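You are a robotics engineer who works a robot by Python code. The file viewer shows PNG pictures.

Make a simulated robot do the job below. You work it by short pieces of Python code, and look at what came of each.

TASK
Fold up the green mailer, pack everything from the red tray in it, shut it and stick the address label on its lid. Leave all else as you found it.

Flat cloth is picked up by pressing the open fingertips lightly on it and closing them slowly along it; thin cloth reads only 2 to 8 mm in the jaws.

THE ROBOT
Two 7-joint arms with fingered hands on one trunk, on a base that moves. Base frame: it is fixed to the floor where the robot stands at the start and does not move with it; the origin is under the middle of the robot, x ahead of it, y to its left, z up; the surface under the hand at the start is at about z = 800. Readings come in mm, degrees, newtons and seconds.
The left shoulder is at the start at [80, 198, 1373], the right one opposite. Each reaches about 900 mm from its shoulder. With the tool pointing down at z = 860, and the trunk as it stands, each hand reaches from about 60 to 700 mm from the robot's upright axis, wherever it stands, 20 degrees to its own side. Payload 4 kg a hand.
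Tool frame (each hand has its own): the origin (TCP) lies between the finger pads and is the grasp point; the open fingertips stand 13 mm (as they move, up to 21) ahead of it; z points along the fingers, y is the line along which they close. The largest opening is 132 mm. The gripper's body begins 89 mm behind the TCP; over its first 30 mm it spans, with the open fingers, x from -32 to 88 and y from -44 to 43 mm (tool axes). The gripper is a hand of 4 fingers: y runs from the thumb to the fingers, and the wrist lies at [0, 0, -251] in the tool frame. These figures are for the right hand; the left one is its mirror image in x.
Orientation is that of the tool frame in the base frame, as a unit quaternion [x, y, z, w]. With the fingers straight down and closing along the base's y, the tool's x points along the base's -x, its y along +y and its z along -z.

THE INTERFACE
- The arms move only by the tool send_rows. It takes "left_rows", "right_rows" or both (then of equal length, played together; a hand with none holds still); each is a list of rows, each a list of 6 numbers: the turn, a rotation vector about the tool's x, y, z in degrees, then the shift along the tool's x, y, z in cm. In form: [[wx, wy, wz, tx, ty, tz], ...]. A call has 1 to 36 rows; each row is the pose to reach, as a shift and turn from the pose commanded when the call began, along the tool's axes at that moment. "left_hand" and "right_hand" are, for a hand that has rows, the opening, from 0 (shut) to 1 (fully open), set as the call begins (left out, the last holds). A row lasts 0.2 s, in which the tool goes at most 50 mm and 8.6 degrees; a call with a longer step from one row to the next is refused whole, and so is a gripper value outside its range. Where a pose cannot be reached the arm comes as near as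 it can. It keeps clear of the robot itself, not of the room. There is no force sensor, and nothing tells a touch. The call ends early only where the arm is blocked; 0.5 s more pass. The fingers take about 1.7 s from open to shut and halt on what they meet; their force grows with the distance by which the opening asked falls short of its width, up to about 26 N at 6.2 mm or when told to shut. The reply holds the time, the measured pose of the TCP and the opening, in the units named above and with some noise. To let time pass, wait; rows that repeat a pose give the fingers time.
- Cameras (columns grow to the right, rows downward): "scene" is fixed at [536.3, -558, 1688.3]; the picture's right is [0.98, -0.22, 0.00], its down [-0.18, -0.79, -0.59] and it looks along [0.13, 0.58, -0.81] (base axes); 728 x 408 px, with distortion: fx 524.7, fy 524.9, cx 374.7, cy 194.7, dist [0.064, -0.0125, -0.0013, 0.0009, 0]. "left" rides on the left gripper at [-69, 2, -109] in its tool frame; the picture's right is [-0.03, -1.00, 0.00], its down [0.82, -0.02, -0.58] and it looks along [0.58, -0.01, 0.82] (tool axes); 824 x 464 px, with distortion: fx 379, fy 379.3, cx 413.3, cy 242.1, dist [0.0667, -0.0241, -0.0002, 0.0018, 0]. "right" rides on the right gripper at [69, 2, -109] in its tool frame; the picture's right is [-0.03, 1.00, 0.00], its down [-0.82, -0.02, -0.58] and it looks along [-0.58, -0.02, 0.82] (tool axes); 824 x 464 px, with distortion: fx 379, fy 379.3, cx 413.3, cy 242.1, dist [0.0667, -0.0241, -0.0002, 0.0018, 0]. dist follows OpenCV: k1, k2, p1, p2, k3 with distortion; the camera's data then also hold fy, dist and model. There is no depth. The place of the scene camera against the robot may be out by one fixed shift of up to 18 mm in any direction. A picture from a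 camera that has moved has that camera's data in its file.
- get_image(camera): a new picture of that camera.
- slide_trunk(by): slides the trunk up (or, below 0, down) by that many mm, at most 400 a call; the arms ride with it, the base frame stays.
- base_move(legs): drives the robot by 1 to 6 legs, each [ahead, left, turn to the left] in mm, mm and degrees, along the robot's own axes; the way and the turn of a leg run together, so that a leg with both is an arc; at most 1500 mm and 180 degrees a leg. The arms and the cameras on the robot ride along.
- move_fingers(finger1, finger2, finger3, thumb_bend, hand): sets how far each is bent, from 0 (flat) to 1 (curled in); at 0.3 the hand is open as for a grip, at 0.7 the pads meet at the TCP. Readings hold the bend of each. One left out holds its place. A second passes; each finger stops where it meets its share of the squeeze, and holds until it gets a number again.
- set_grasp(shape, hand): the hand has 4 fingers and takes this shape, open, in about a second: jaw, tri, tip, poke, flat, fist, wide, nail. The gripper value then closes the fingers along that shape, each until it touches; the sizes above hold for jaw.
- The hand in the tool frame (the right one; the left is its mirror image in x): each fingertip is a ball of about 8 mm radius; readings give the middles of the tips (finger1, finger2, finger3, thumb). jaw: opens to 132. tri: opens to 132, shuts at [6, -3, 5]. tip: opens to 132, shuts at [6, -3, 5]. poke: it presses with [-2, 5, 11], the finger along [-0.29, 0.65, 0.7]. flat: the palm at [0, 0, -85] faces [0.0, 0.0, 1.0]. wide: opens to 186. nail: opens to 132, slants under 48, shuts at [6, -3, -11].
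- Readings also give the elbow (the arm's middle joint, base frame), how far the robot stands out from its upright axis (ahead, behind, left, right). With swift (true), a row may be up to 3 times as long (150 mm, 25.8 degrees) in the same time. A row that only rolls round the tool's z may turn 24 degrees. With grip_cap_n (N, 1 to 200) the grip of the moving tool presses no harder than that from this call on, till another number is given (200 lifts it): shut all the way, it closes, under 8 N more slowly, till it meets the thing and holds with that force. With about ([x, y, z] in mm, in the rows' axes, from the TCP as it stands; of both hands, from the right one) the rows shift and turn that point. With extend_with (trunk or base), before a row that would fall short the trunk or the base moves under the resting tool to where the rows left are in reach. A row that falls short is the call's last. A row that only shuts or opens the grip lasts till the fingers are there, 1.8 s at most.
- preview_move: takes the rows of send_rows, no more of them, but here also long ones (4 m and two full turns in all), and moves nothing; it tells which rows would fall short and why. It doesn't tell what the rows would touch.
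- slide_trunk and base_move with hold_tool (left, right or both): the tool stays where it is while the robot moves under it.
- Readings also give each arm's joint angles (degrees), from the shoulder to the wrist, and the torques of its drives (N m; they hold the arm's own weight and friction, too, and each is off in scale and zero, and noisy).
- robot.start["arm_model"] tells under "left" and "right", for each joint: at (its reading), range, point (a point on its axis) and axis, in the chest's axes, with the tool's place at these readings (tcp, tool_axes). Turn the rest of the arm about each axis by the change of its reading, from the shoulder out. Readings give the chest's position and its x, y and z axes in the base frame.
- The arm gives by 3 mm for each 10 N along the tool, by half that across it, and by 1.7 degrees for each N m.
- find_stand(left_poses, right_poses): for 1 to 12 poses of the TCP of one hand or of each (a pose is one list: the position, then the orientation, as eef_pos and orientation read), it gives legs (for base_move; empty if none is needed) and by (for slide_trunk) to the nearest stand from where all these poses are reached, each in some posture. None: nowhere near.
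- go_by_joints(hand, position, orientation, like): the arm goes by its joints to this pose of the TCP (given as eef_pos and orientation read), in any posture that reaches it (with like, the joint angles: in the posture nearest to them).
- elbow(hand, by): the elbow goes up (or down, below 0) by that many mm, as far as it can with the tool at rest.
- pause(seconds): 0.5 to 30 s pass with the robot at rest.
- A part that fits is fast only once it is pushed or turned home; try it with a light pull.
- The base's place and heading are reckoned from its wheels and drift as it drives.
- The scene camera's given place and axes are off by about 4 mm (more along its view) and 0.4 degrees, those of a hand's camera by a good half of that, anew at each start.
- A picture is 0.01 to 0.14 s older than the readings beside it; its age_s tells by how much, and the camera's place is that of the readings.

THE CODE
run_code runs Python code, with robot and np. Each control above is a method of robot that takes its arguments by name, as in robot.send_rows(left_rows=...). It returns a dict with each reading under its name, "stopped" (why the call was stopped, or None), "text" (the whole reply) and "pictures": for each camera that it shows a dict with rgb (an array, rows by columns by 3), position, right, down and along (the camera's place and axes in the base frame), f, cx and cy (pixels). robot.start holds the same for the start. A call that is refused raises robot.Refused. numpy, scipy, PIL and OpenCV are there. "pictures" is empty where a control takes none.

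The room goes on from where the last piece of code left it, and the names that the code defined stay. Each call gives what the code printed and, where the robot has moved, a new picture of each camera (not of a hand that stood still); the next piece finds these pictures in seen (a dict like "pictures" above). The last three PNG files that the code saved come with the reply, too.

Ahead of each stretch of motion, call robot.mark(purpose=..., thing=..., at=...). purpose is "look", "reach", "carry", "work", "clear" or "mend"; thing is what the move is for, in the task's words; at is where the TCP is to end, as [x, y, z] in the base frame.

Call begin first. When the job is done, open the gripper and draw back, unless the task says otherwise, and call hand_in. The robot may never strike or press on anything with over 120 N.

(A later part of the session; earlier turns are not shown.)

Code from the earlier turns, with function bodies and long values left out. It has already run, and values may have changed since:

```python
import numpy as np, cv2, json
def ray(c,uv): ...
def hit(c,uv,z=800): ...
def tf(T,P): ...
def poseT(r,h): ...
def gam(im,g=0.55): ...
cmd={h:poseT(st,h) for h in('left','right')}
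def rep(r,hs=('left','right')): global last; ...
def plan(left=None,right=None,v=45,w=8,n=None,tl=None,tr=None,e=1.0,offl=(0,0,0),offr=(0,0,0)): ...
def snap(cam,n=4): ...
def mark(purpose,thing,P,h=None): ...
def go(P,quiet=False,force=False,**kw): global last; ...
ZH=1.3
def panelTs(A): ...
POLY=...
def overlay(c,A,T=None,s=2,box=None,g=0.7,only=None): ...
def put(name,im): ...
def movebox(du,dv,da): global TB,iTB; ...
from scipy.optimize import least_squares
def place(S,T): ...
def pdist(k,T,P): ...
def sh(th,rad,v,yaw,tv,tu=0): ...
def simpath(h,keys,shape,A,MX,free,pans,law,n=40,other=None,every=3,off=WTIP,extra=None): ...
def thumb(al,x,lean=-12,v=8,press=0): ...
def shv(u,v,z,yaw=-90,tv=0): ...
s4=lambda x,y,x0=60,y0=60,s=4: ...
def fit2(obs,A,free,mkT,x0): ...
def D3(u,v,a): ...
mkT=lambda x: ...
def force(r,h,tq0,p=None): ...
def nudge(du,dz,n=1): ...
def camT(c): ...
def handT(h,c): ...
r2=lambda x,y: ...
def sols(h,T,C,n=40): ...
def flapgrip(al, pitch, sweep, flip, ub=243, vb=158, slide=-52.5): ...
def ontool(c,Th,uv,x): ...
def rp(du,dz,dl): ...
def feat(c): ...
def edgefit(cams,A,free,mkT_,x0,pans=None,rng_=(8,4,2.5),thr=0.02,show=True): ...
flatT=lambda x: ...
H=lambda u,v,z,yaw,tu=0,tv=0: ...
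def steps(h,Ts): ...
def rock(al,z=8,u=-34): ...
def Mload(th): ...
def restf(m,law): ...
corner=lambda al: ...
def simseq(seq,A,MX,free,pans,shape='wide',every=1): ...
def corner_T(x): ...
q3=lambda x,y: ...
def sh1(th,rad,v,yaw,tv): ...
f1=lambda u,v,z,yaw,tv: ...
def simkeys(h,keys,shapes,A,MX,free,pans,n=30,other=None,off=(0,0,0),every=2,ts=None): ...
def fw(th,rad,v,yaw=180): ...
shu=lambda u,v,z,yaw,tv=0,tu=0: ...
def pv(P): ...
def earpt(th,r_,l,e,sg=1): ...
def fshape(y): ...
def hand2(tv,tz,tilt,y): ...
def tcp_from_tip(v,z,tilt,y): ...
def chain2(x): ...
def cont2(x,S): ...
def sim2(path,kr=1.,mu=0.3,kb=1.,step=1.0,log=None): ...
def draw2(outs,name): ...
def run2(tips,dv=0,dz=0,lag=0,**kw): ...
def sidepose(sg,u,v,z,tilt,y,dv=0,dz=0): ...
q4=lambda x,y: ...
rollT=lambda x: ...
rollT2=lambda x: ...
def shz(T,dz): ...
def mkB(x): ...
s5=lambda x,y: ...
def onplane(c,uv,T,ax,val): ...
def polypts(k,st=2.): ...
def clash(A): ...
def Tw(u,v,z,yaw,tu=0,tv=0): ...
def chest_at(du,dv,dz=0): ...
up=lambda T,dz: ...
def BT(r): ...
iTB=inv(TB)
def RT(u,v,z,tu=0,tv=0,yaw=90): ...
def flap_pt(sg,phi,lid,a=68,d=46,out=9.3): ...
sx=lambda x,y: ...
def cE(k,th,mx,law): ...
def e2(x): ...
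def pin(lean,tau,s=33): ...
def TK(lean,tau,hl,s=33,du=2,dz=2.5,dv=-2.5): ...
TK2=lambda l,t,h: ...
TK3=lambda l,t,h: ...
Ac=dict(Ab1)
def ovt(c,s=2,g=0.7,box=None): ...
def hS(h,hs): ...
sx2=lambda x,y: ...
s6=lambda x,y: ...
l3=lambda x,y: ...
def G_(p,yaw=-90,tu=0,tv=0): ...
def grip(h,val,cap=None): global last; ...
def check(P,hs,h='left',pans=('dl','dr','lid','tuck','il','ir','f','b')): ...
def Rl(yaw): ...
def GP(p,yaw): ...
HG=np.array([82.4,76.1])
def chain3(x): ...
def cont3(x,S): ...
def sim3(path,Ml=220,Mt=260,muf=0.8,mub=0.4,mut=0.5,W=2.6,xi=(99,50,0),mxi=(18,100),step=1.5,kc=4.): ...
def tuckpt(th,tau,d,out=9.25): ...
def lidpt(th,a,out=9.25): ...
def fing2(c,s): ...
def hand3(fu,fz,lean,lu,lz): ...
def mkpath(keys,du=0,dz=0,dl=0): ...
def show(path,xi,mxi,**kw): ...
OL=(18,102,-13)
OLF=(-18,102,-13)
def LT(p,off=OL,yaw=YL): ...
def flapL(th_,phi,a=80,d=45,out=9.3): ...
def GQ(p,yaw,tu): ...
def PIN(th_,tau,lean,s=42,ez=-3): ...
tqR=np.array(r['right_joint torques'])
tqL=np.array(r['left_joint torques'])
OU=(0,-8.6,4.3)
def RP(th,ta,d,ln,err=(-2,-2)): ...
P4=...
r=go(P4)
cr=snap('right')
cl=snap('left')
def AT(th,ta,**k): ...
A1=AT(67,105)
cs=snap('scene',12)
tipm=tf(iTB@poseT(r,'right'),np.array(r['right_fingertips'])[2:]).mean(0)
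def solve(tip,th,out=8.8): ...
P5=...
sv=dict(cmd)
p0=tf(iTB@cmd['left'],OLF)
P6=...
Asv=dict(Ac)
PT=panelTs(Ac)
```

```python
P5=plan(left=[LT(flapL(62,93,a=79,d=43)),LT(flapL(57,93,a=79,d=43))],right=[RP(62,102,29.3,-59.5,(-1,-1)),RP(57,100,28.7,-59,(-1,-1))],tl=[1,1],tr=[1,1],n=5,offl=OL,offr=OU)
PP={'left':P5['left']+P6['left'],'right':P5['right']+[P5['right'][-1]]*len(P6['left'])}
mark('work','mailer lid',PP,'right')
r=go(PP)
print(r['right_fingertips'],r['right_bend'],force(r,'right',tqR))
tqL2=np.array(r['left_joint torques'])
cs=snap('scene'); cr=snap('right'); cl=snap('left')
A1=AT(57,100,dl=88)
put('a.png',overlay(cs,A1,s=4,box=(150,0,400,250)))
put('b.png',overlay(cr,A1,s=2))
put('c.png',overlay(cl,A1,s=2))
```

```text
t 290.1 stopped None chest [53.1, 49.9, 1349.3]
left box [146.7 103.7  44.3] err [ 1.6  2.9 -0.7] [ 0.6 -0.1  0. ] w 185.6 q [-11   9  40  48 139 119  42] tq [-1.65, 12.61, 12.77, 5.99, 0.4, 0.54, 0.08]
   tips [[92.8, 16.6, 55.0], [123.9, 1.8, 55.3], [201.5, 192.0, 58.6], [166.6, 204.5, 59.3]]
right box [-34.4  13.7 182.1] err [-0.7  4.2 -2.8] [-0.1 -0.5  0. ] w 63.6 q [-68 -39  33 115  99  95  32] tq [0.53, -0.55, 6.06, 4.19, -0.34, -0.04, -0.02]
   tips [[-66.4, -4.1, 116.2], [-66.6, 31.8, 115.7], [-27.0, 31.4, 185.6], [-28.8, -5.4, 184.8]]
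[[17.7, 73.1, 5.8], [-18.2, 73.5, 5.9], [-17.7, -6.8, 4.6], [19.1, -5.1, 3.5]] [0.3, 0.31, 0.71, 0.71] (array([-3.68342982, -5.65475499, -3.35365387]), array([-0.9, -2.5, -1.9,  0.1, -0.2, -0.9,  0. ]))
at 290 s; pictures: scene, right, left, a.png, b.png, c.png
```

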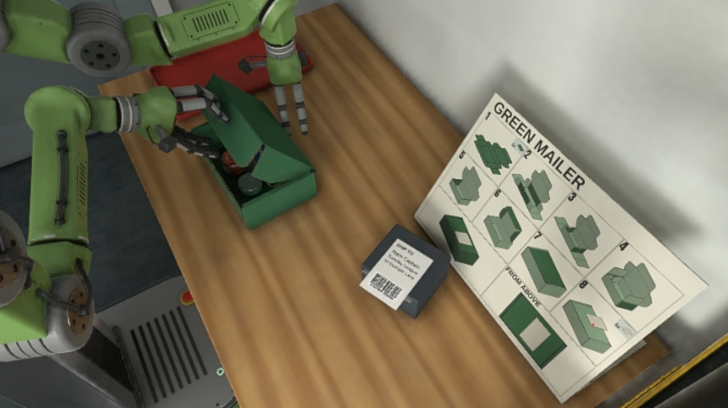

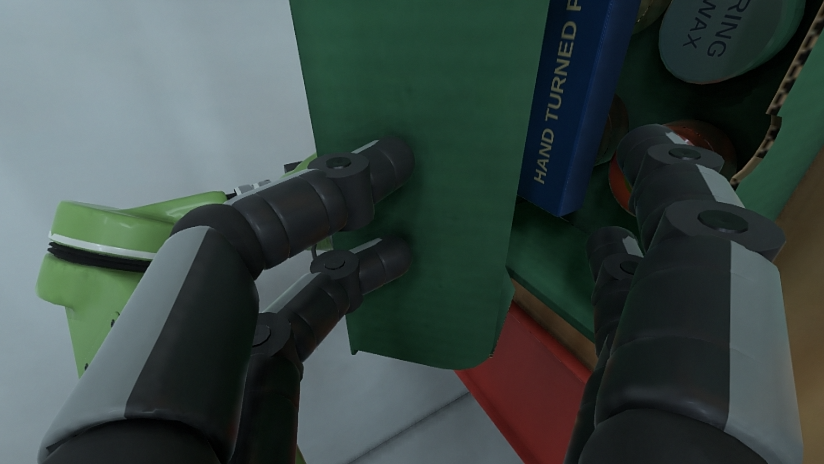

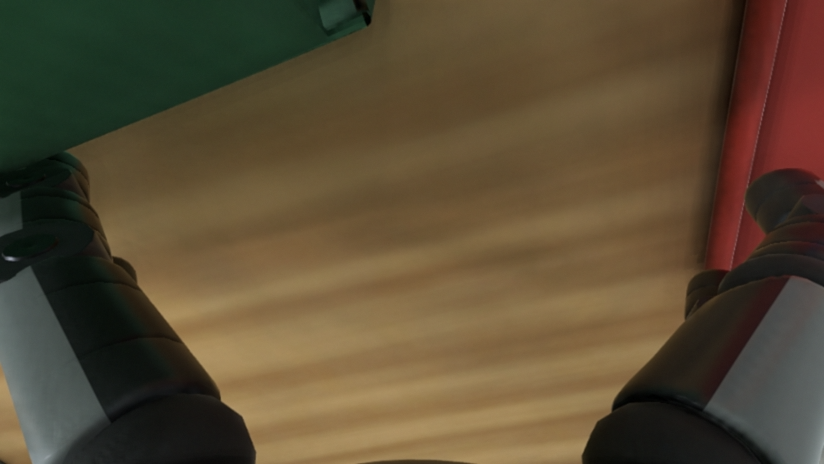

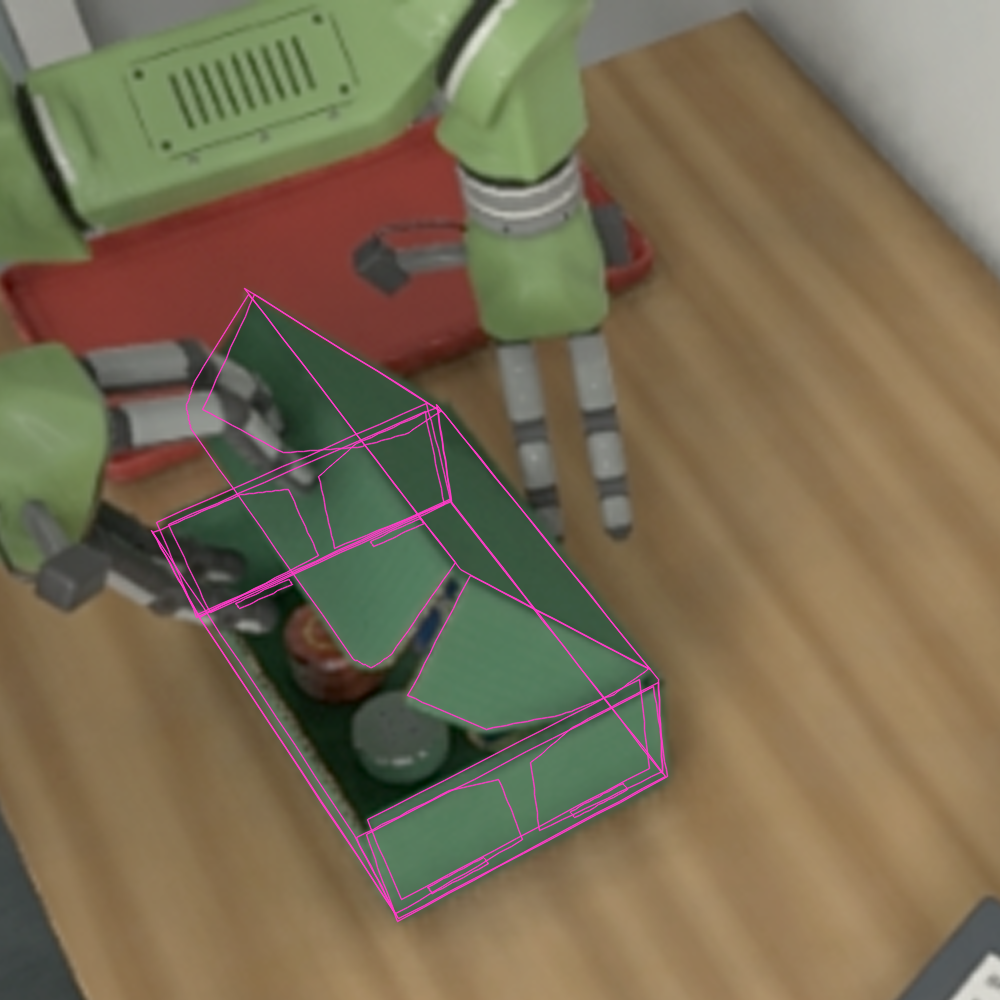

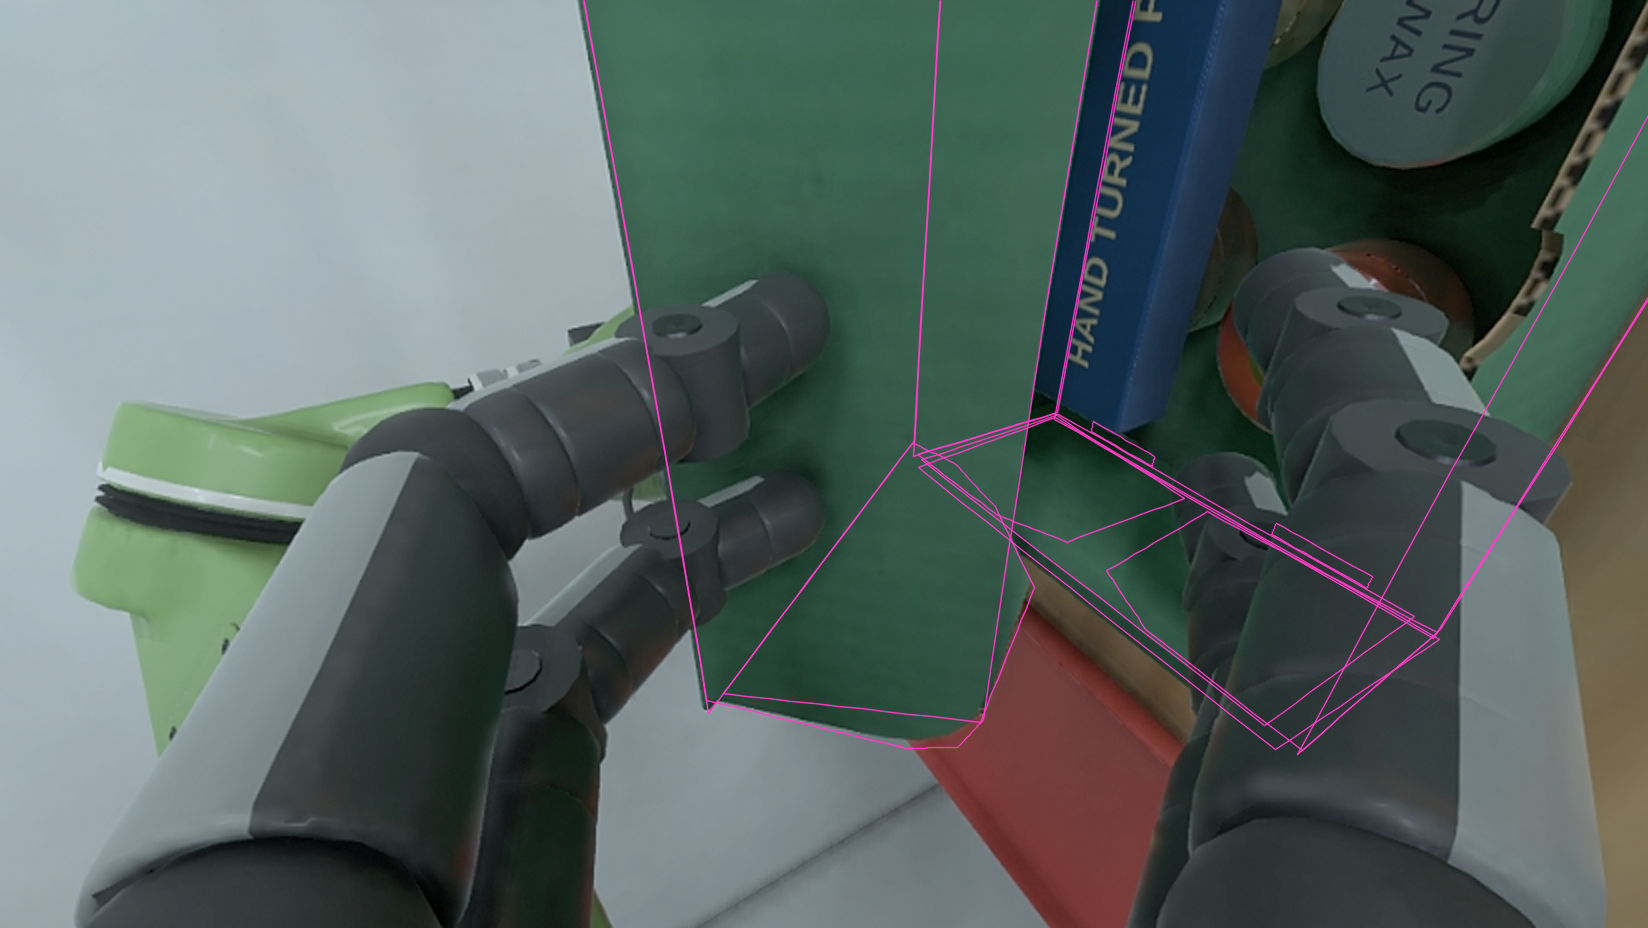

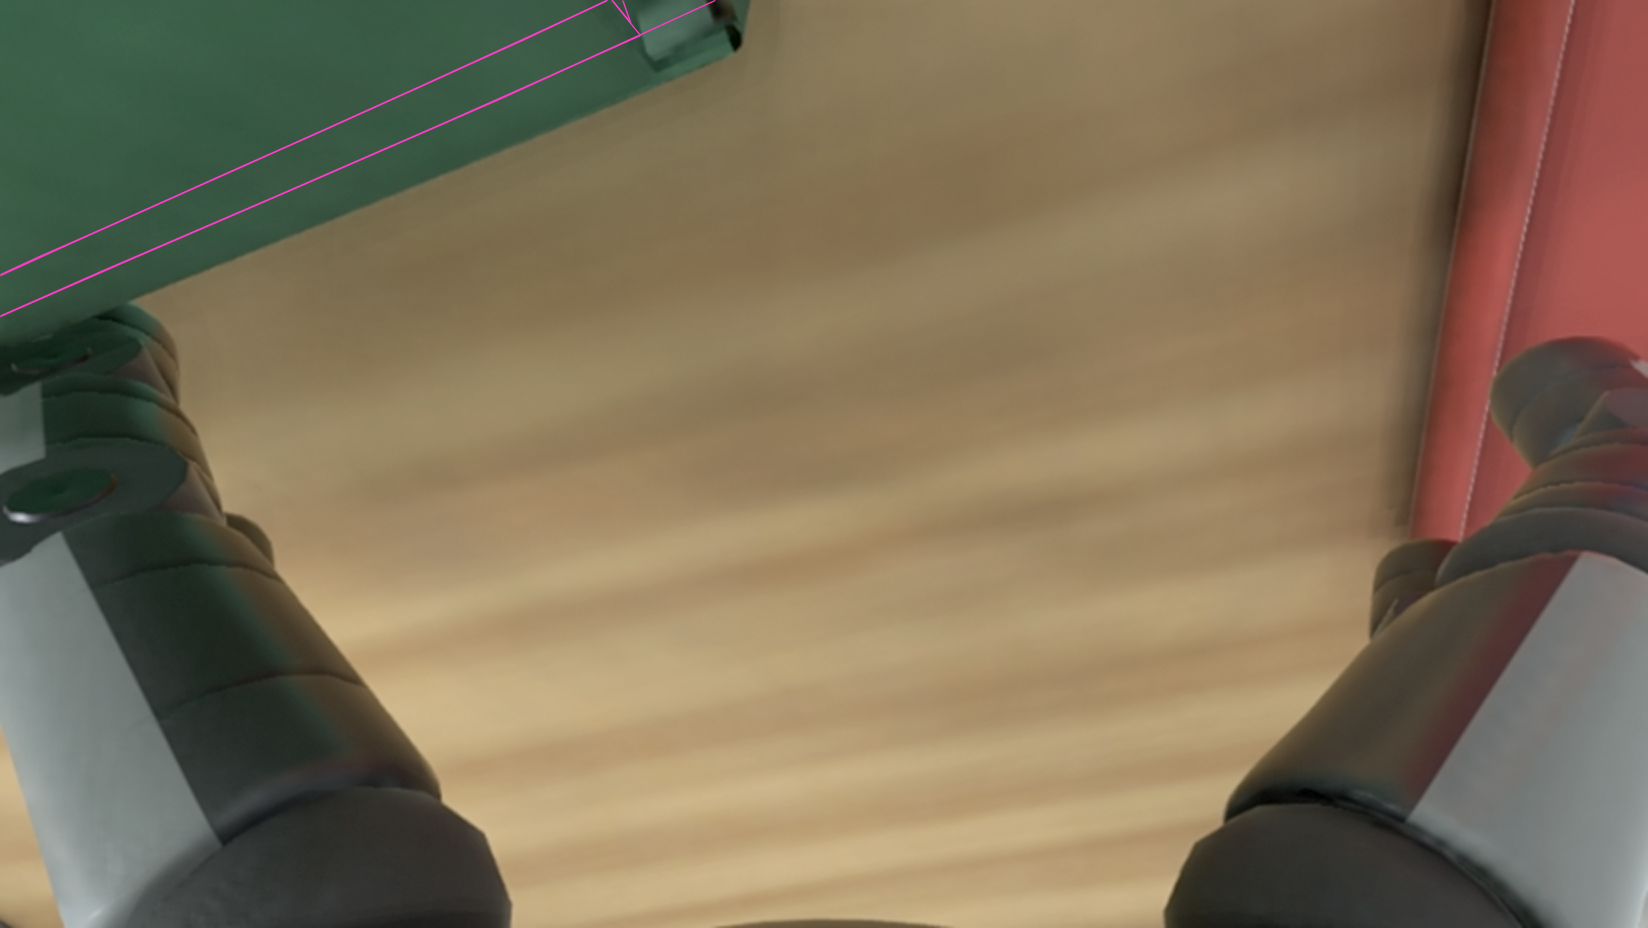

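```python
for uv in [(1632,5),(1590,100),(1545,215),(1556,240)]:
    print('front top',tf(iTB,hit(cr,np.array(uv)/2,875.5)).round(1))
for uv in [(738,50),(400,190),(140,302)]:
    print('hinge outer',tf(iTB,hit(cl,np.array(uv)/2,877)).round(1))
print(POLY['f'],POLY['b'],POLY['lid'])
PT=panelTs(A1); print(tf(PT['f'],[[*p,ZH] for p in POLY['f']]).round(1)); print(tf(PT['b'],[[*p,ZH] for p in POLY['b']]).round(1))
cs=snap('scene',12)
put('a.png',overlay(cs,A1,s=8,box=(180,65,330,235),only=['f','b','ol','orr','lid']))
put('b.png',cv2.resize(gam(cs['rgb'],0.7)[65:235,180:330],None,fx=8,fy=8,interpolation=cv2.INTER_CUBIC))
```

```text
front top [-74.4 -43.2  75.5]
front top [-75.  -31.2  75.5]
front top [-76.7 -15.   75.5]
front top [-79.6 -11.7  75.5]
hinge outer [ 86.3 117.6  77. ]
hinge outer [85.9 82.9 77. ]
hinge outer [86.1 51.5 77. ]
[(-77, -117.5), (-77, 117.5), (-152, 117.5), (-152, -117.5)] [(77, -117.5), (77, 117.5), (152, 117.5), (152, -117.5)] [(152, -110), (152, 110), (302, 110), (302, -110)]
[[ -77.  -117.5    1.3]
 [ -77.   117.5    1.3]
 [ -82.4  117.5   76.1]
 [ -82.4 -117.5   76.1]]
[[  77.  -117.5    1.3]
 [  77.   117.5    1.3]
 [  82.4  117.5   76.1]
 [  82.4 -117.5   76.1]]
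at 290 s; pictures: a.png, b.png
```

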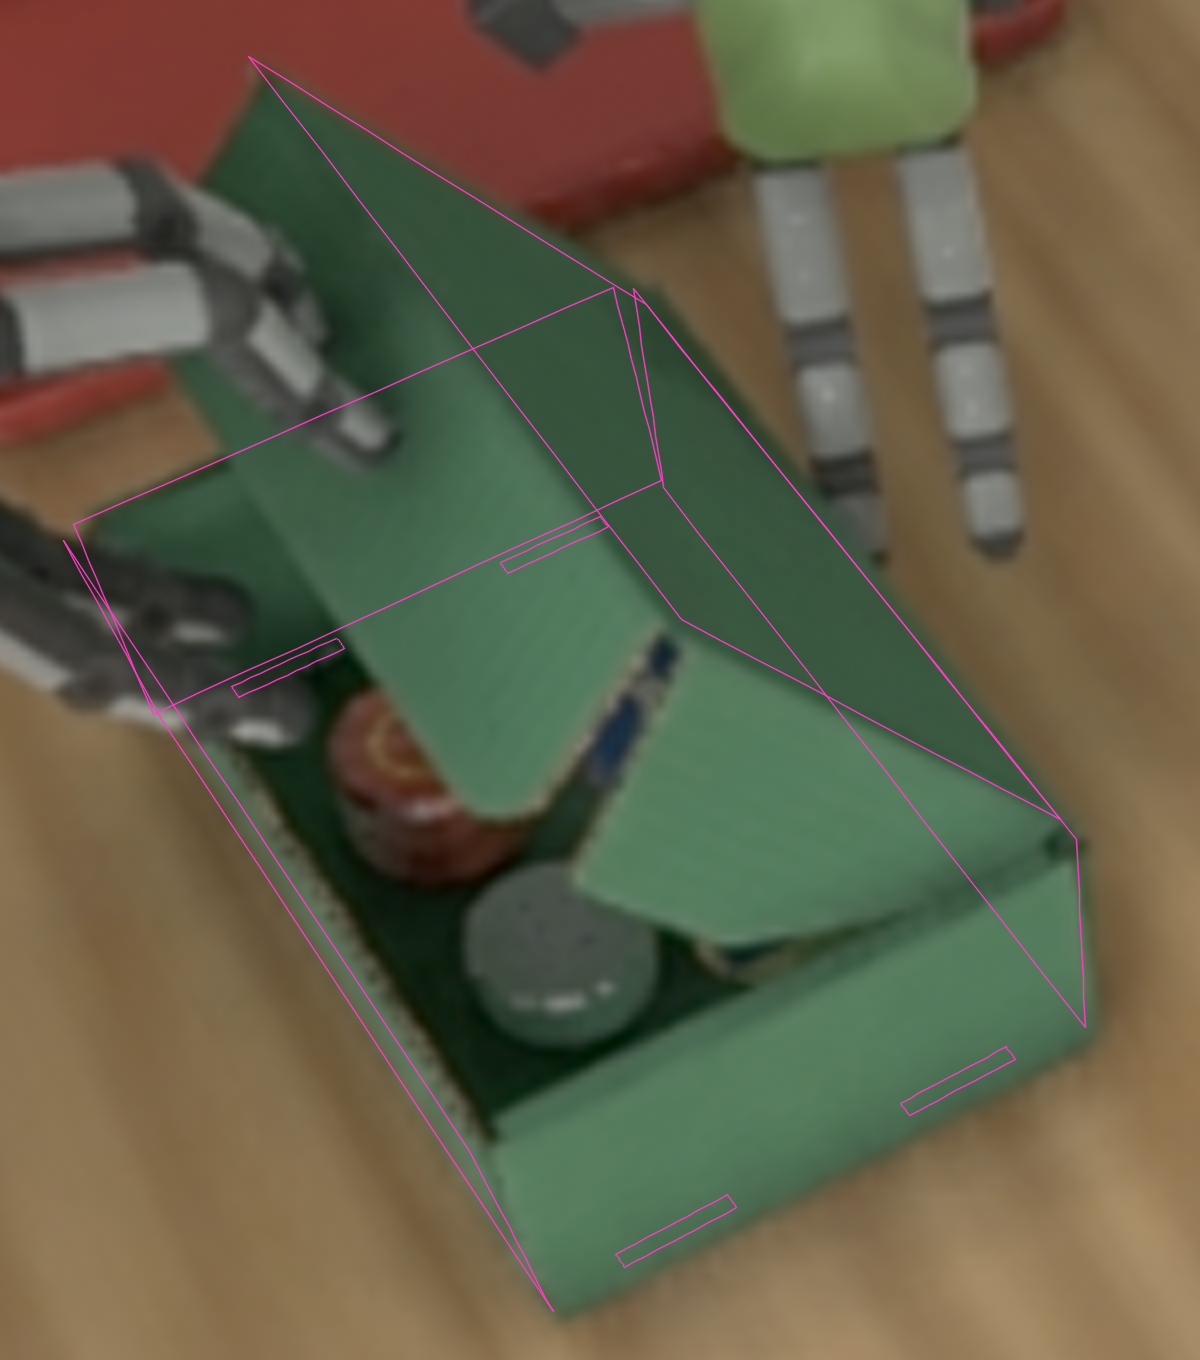

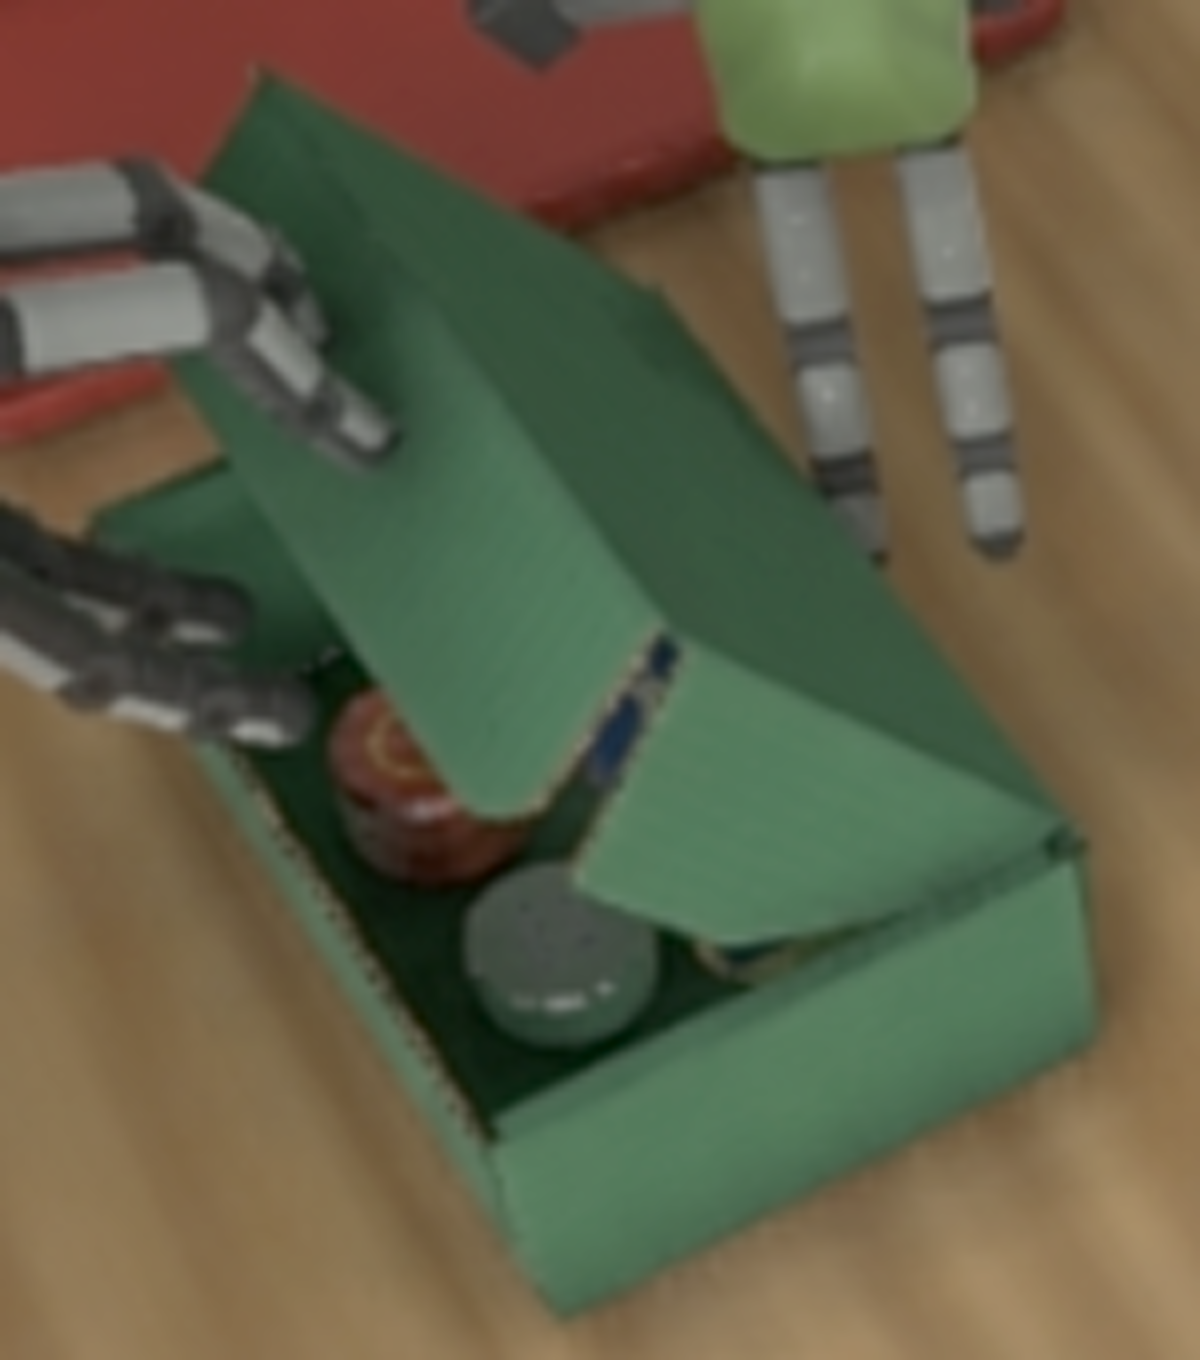

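```python
movebox(2,0,-0.4)
def tipR(r): return tf(iTB@poseT(r,'right'),np.array(r['right_fingertips'])[2:]).mean(0)
print(tipR(r).round(1))
for th in (55,56,57): print(th,solve(tipR(r),th))
OU=(0,-6.3,4.1)
ks=[(47,103,27.5,-56.5,(-2.5,-2.5)),(37,105,25.8,-54,(-4,-2.5))]
P7=plan(right=[RP(*k) for k in ks],tr=[9,10],n=8,offr=OU)
print(tf(iTB@cmd['right'],OU).round(1))
for b in P7['right']: print(tf(iTB@b,OU).round(1))
mark('work','mailer lid',P7,'right')
r=go(P7); rep(r,('left',))
print(r['right_fingertips'],r['right_bend'],force(r,'right',tqR),force(r,'left',tqL2))
for th in (36,37,38,39): print(th,solve(tipR(r),th))
cs=snap('scene'); cr=snap('right'); cl=snap('left')
A1=AT(37,105,dl=88)
put('a.png',overlay(cs,A1,s=4,box=(150,0,400,250)))
put('b.png',overlay(cr,A1,s=2))
put('c.png',overlay(cl,A1,s=2))
```

```text
box in table frame [19.4 51.2] 2.6
[-30.   12.8 185.2]
55 (np.float64(99.9), np.float64(28.4))
56 (np.float64(100.0), np.float64(31.1))
57 (np.float64(100.2), np.float64(33.8))
[-29.    9.3 188.2]
[-30.5   9.3 186.1]
[-34.2   9.4 180.8]
[-37.7   9.5 175.3]
[-41.    9.5 169.6]
[-44.3   9.5 163.7]
[-47.4   9.5 157.5]
[-50.4   9.5 151.1]
[-51.6   9.5 148.4]
t 292.2 stopped None chest [53.5, 50.1, 1349.2]
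right box [-59.5  11.5 142.8] err [-0.9  2.  -2.9] [-0.6 -0.1 -0.3] w 63.2 q [-70 -40  32 113 100  98  35] tq [0.93, -0.07, 6.8, 5.03, -0.49, -0.39, -0.01]
   tips [[-97.8, -6.7, 80.4], [-97.8, 29.2, 79.6], [-54.2, 29.5, 145.1], [-54.3, -6.7, 145.1]]
t 292.2 stopped None chest [53.5, 50.1, 1349.2]
left box [143.9 105.1  44.3] err [ 1.5  3.3 -0.7] [0.8 0.1 0.3] w 185.6 q [-11   9  40  48 139 119  42] tq [-2.04, 13.32, 13.06, 6.39, 0.59, 0.73, -0.03]
   tips [[89.9, 16.5, 54.7], [122.3, 2.9, 55.1], [197.8, 193.9, 58.7], [162.7, 206.0, 59.6]]
[[17.7, 73.1, 5.8], [-18.2, 73.5, 5.9], [-18.0, -5.1, 2.8], [18.2, -4.9, 3.1]] [0.3, 0.31, 0.72, 0.71] (array([-1.76436526, -5.58587605, -1.88350825]), array([-0.7, -2.6, -1.8,  0.5, -0. , -0.8,  0. ])) (array([-0.51807801, -0.71854518,  1.34660776]), array([ 0. ,  0.2, -0.2,  0.1, -0. ,  0. , -0.1]))
36 (np.float64(108.5), np.float64(22.9))
37 (np.float64(107.6), np.float64(25.6))
38 (np.float64(106.9), np.float64(28.4))
39 (np.float64(106.5), np.float64(31.1))
at 292 s; pictures: scene, right, a.png, b.png, c.png
```

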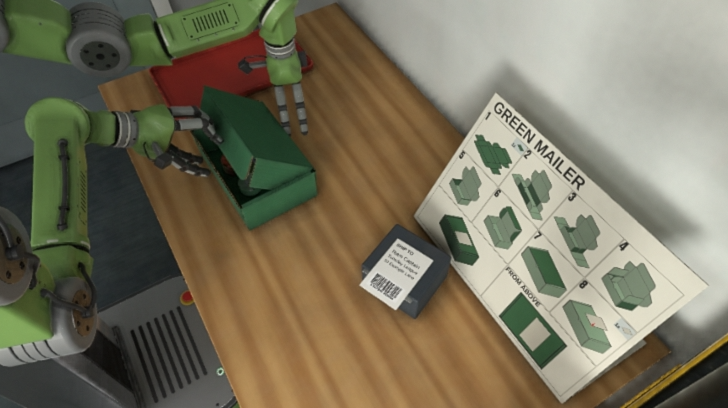

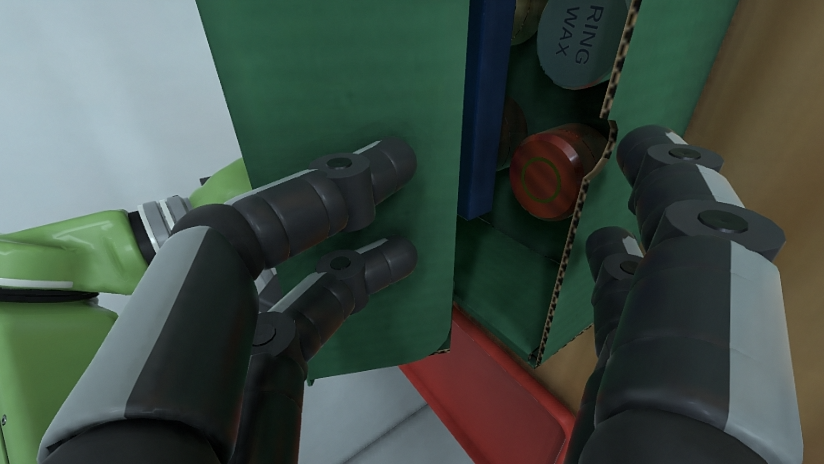

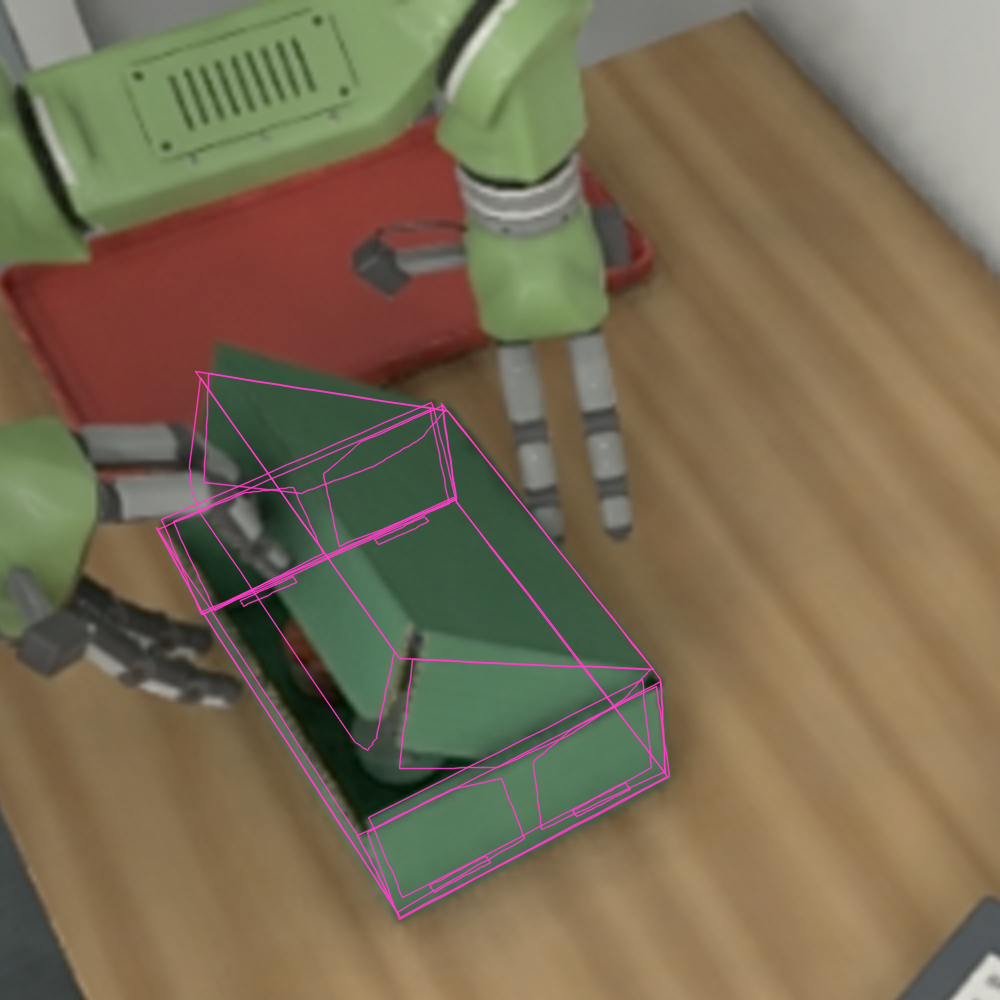

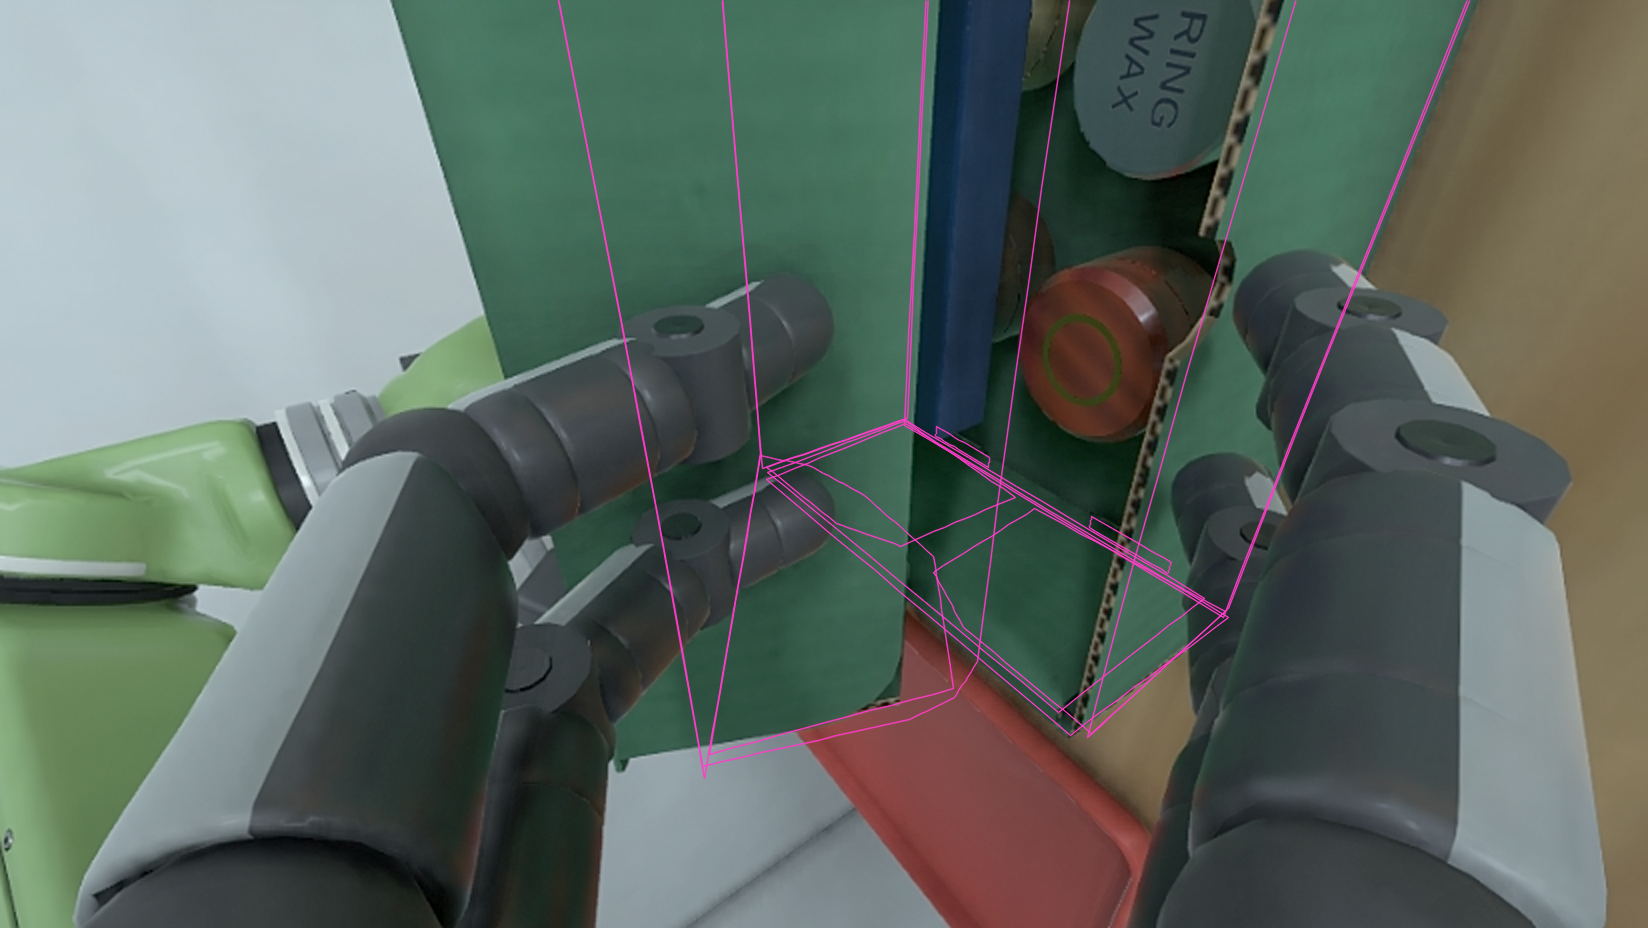

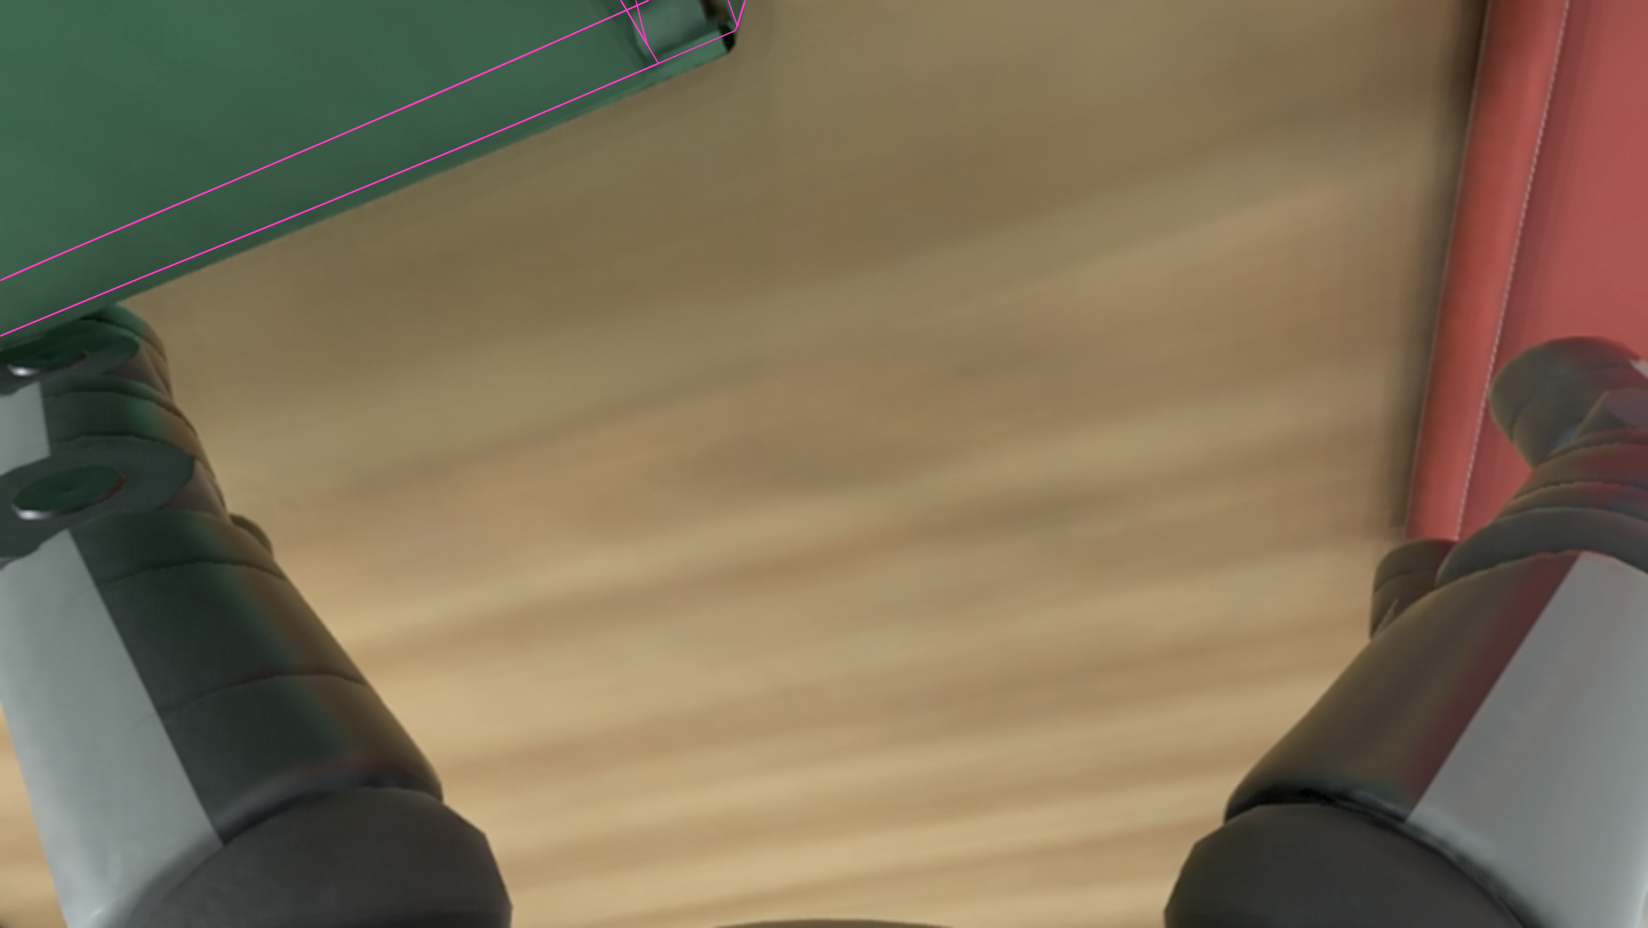

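```python
def ray2(c,uv):
    d=iTB[:3,:3]@ray(c,uv); p=tf(iTB,c['position']); d=np.array([d[0],d[2]]); return np.array([p[0],p[2]]),d/np.linalg.norm(d)
def lidfit(c,crease,free,tip=None,x0=(44,103),sc=2):
    def res(x):
        th,ta=x[:2]; o=[]
        C=HG+150*e2(th)+1.25*e2(th+90)+0.5*e2(th-ta+90); E=HG+150*e2(th)+70*e2(th-ta)+1.25*e2(th-ta+90)
        for P,L in((C,crease),(E,free)):
            for uv in L:
                p,d=ray2(c,np.array(uv)/sc); o.append(d[0]*(P-p)[1]-d[1]*(P-p)[0])
        if tip is not None:
            q=np.array([tip[0],tip[2]])-(HG+150*e2(th)); o.append(2*(q@e2(th-ta+90)-9.0))
        return o
    s=least_squares(res,x0); th,ta=s.x
    if tip is not None: print('d',((np.array([tip[0],tip[2]])-(HG+150*e2(th)))@e2(th-ta)).round(1))
    print('th,tau',s.x.round(1),'res',np.round(s.fun,1),'edge',(HG+150*e2(th)+70*e2(th-ta)).round(1)); return s.x
lidfit(cr,[(392,0),(487,315),(620,765)],[(938,0),(910,500)],tipR(r))
lidfit(cr,[(392,0),(487,315),(620,765)],[(938,0),(910,500)])
for uv in [(1262,0),(1203,230),(1168,360),(1075,720)]: print('front top inner',tf(iTB,hit(cr,np.array(uv)/2,876)).round(1))
cs=snap('scene',12)
A1=AT(44,104,dl=88)
put('a.png',overlay(cs,A1,s=8,box=(180,65,330,235),only=['f','b','orr','lid','dr','tuck']))
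put('b.png',cv2.resize(gam(cs['rgb'],0.7)[65:235,180:330],None,fx=8,fy=8,interpolation=cv2.INTER_CUBIC))
put('c.png',cv2.resize(gam(cr['rgb'],0.5)[180:420,380:620],None,fx=5,fy=5,interpolation=cv2.INTER_CUBIC))
```

```text
d 46.7
th,tau [ 44.8 106.4] res [ 0.2  0.2  1.  -0.7 -0.6  0.2] edge [-57.3 120.3]
th,tau [ 44.6 110. ] res [-0.2 -0.3  0.5 -0.1  0.1] edge [-53.5 117.8]
front top inner [-77.6 -47.9  76. ]
front top inner [-78.3 -15.3  76. ]
front top inner [-78.3   8.9  76. ]
front top inner [-78.1 115.   76. ]
at 292 s; pictures: a.png, b.png, c.png
```

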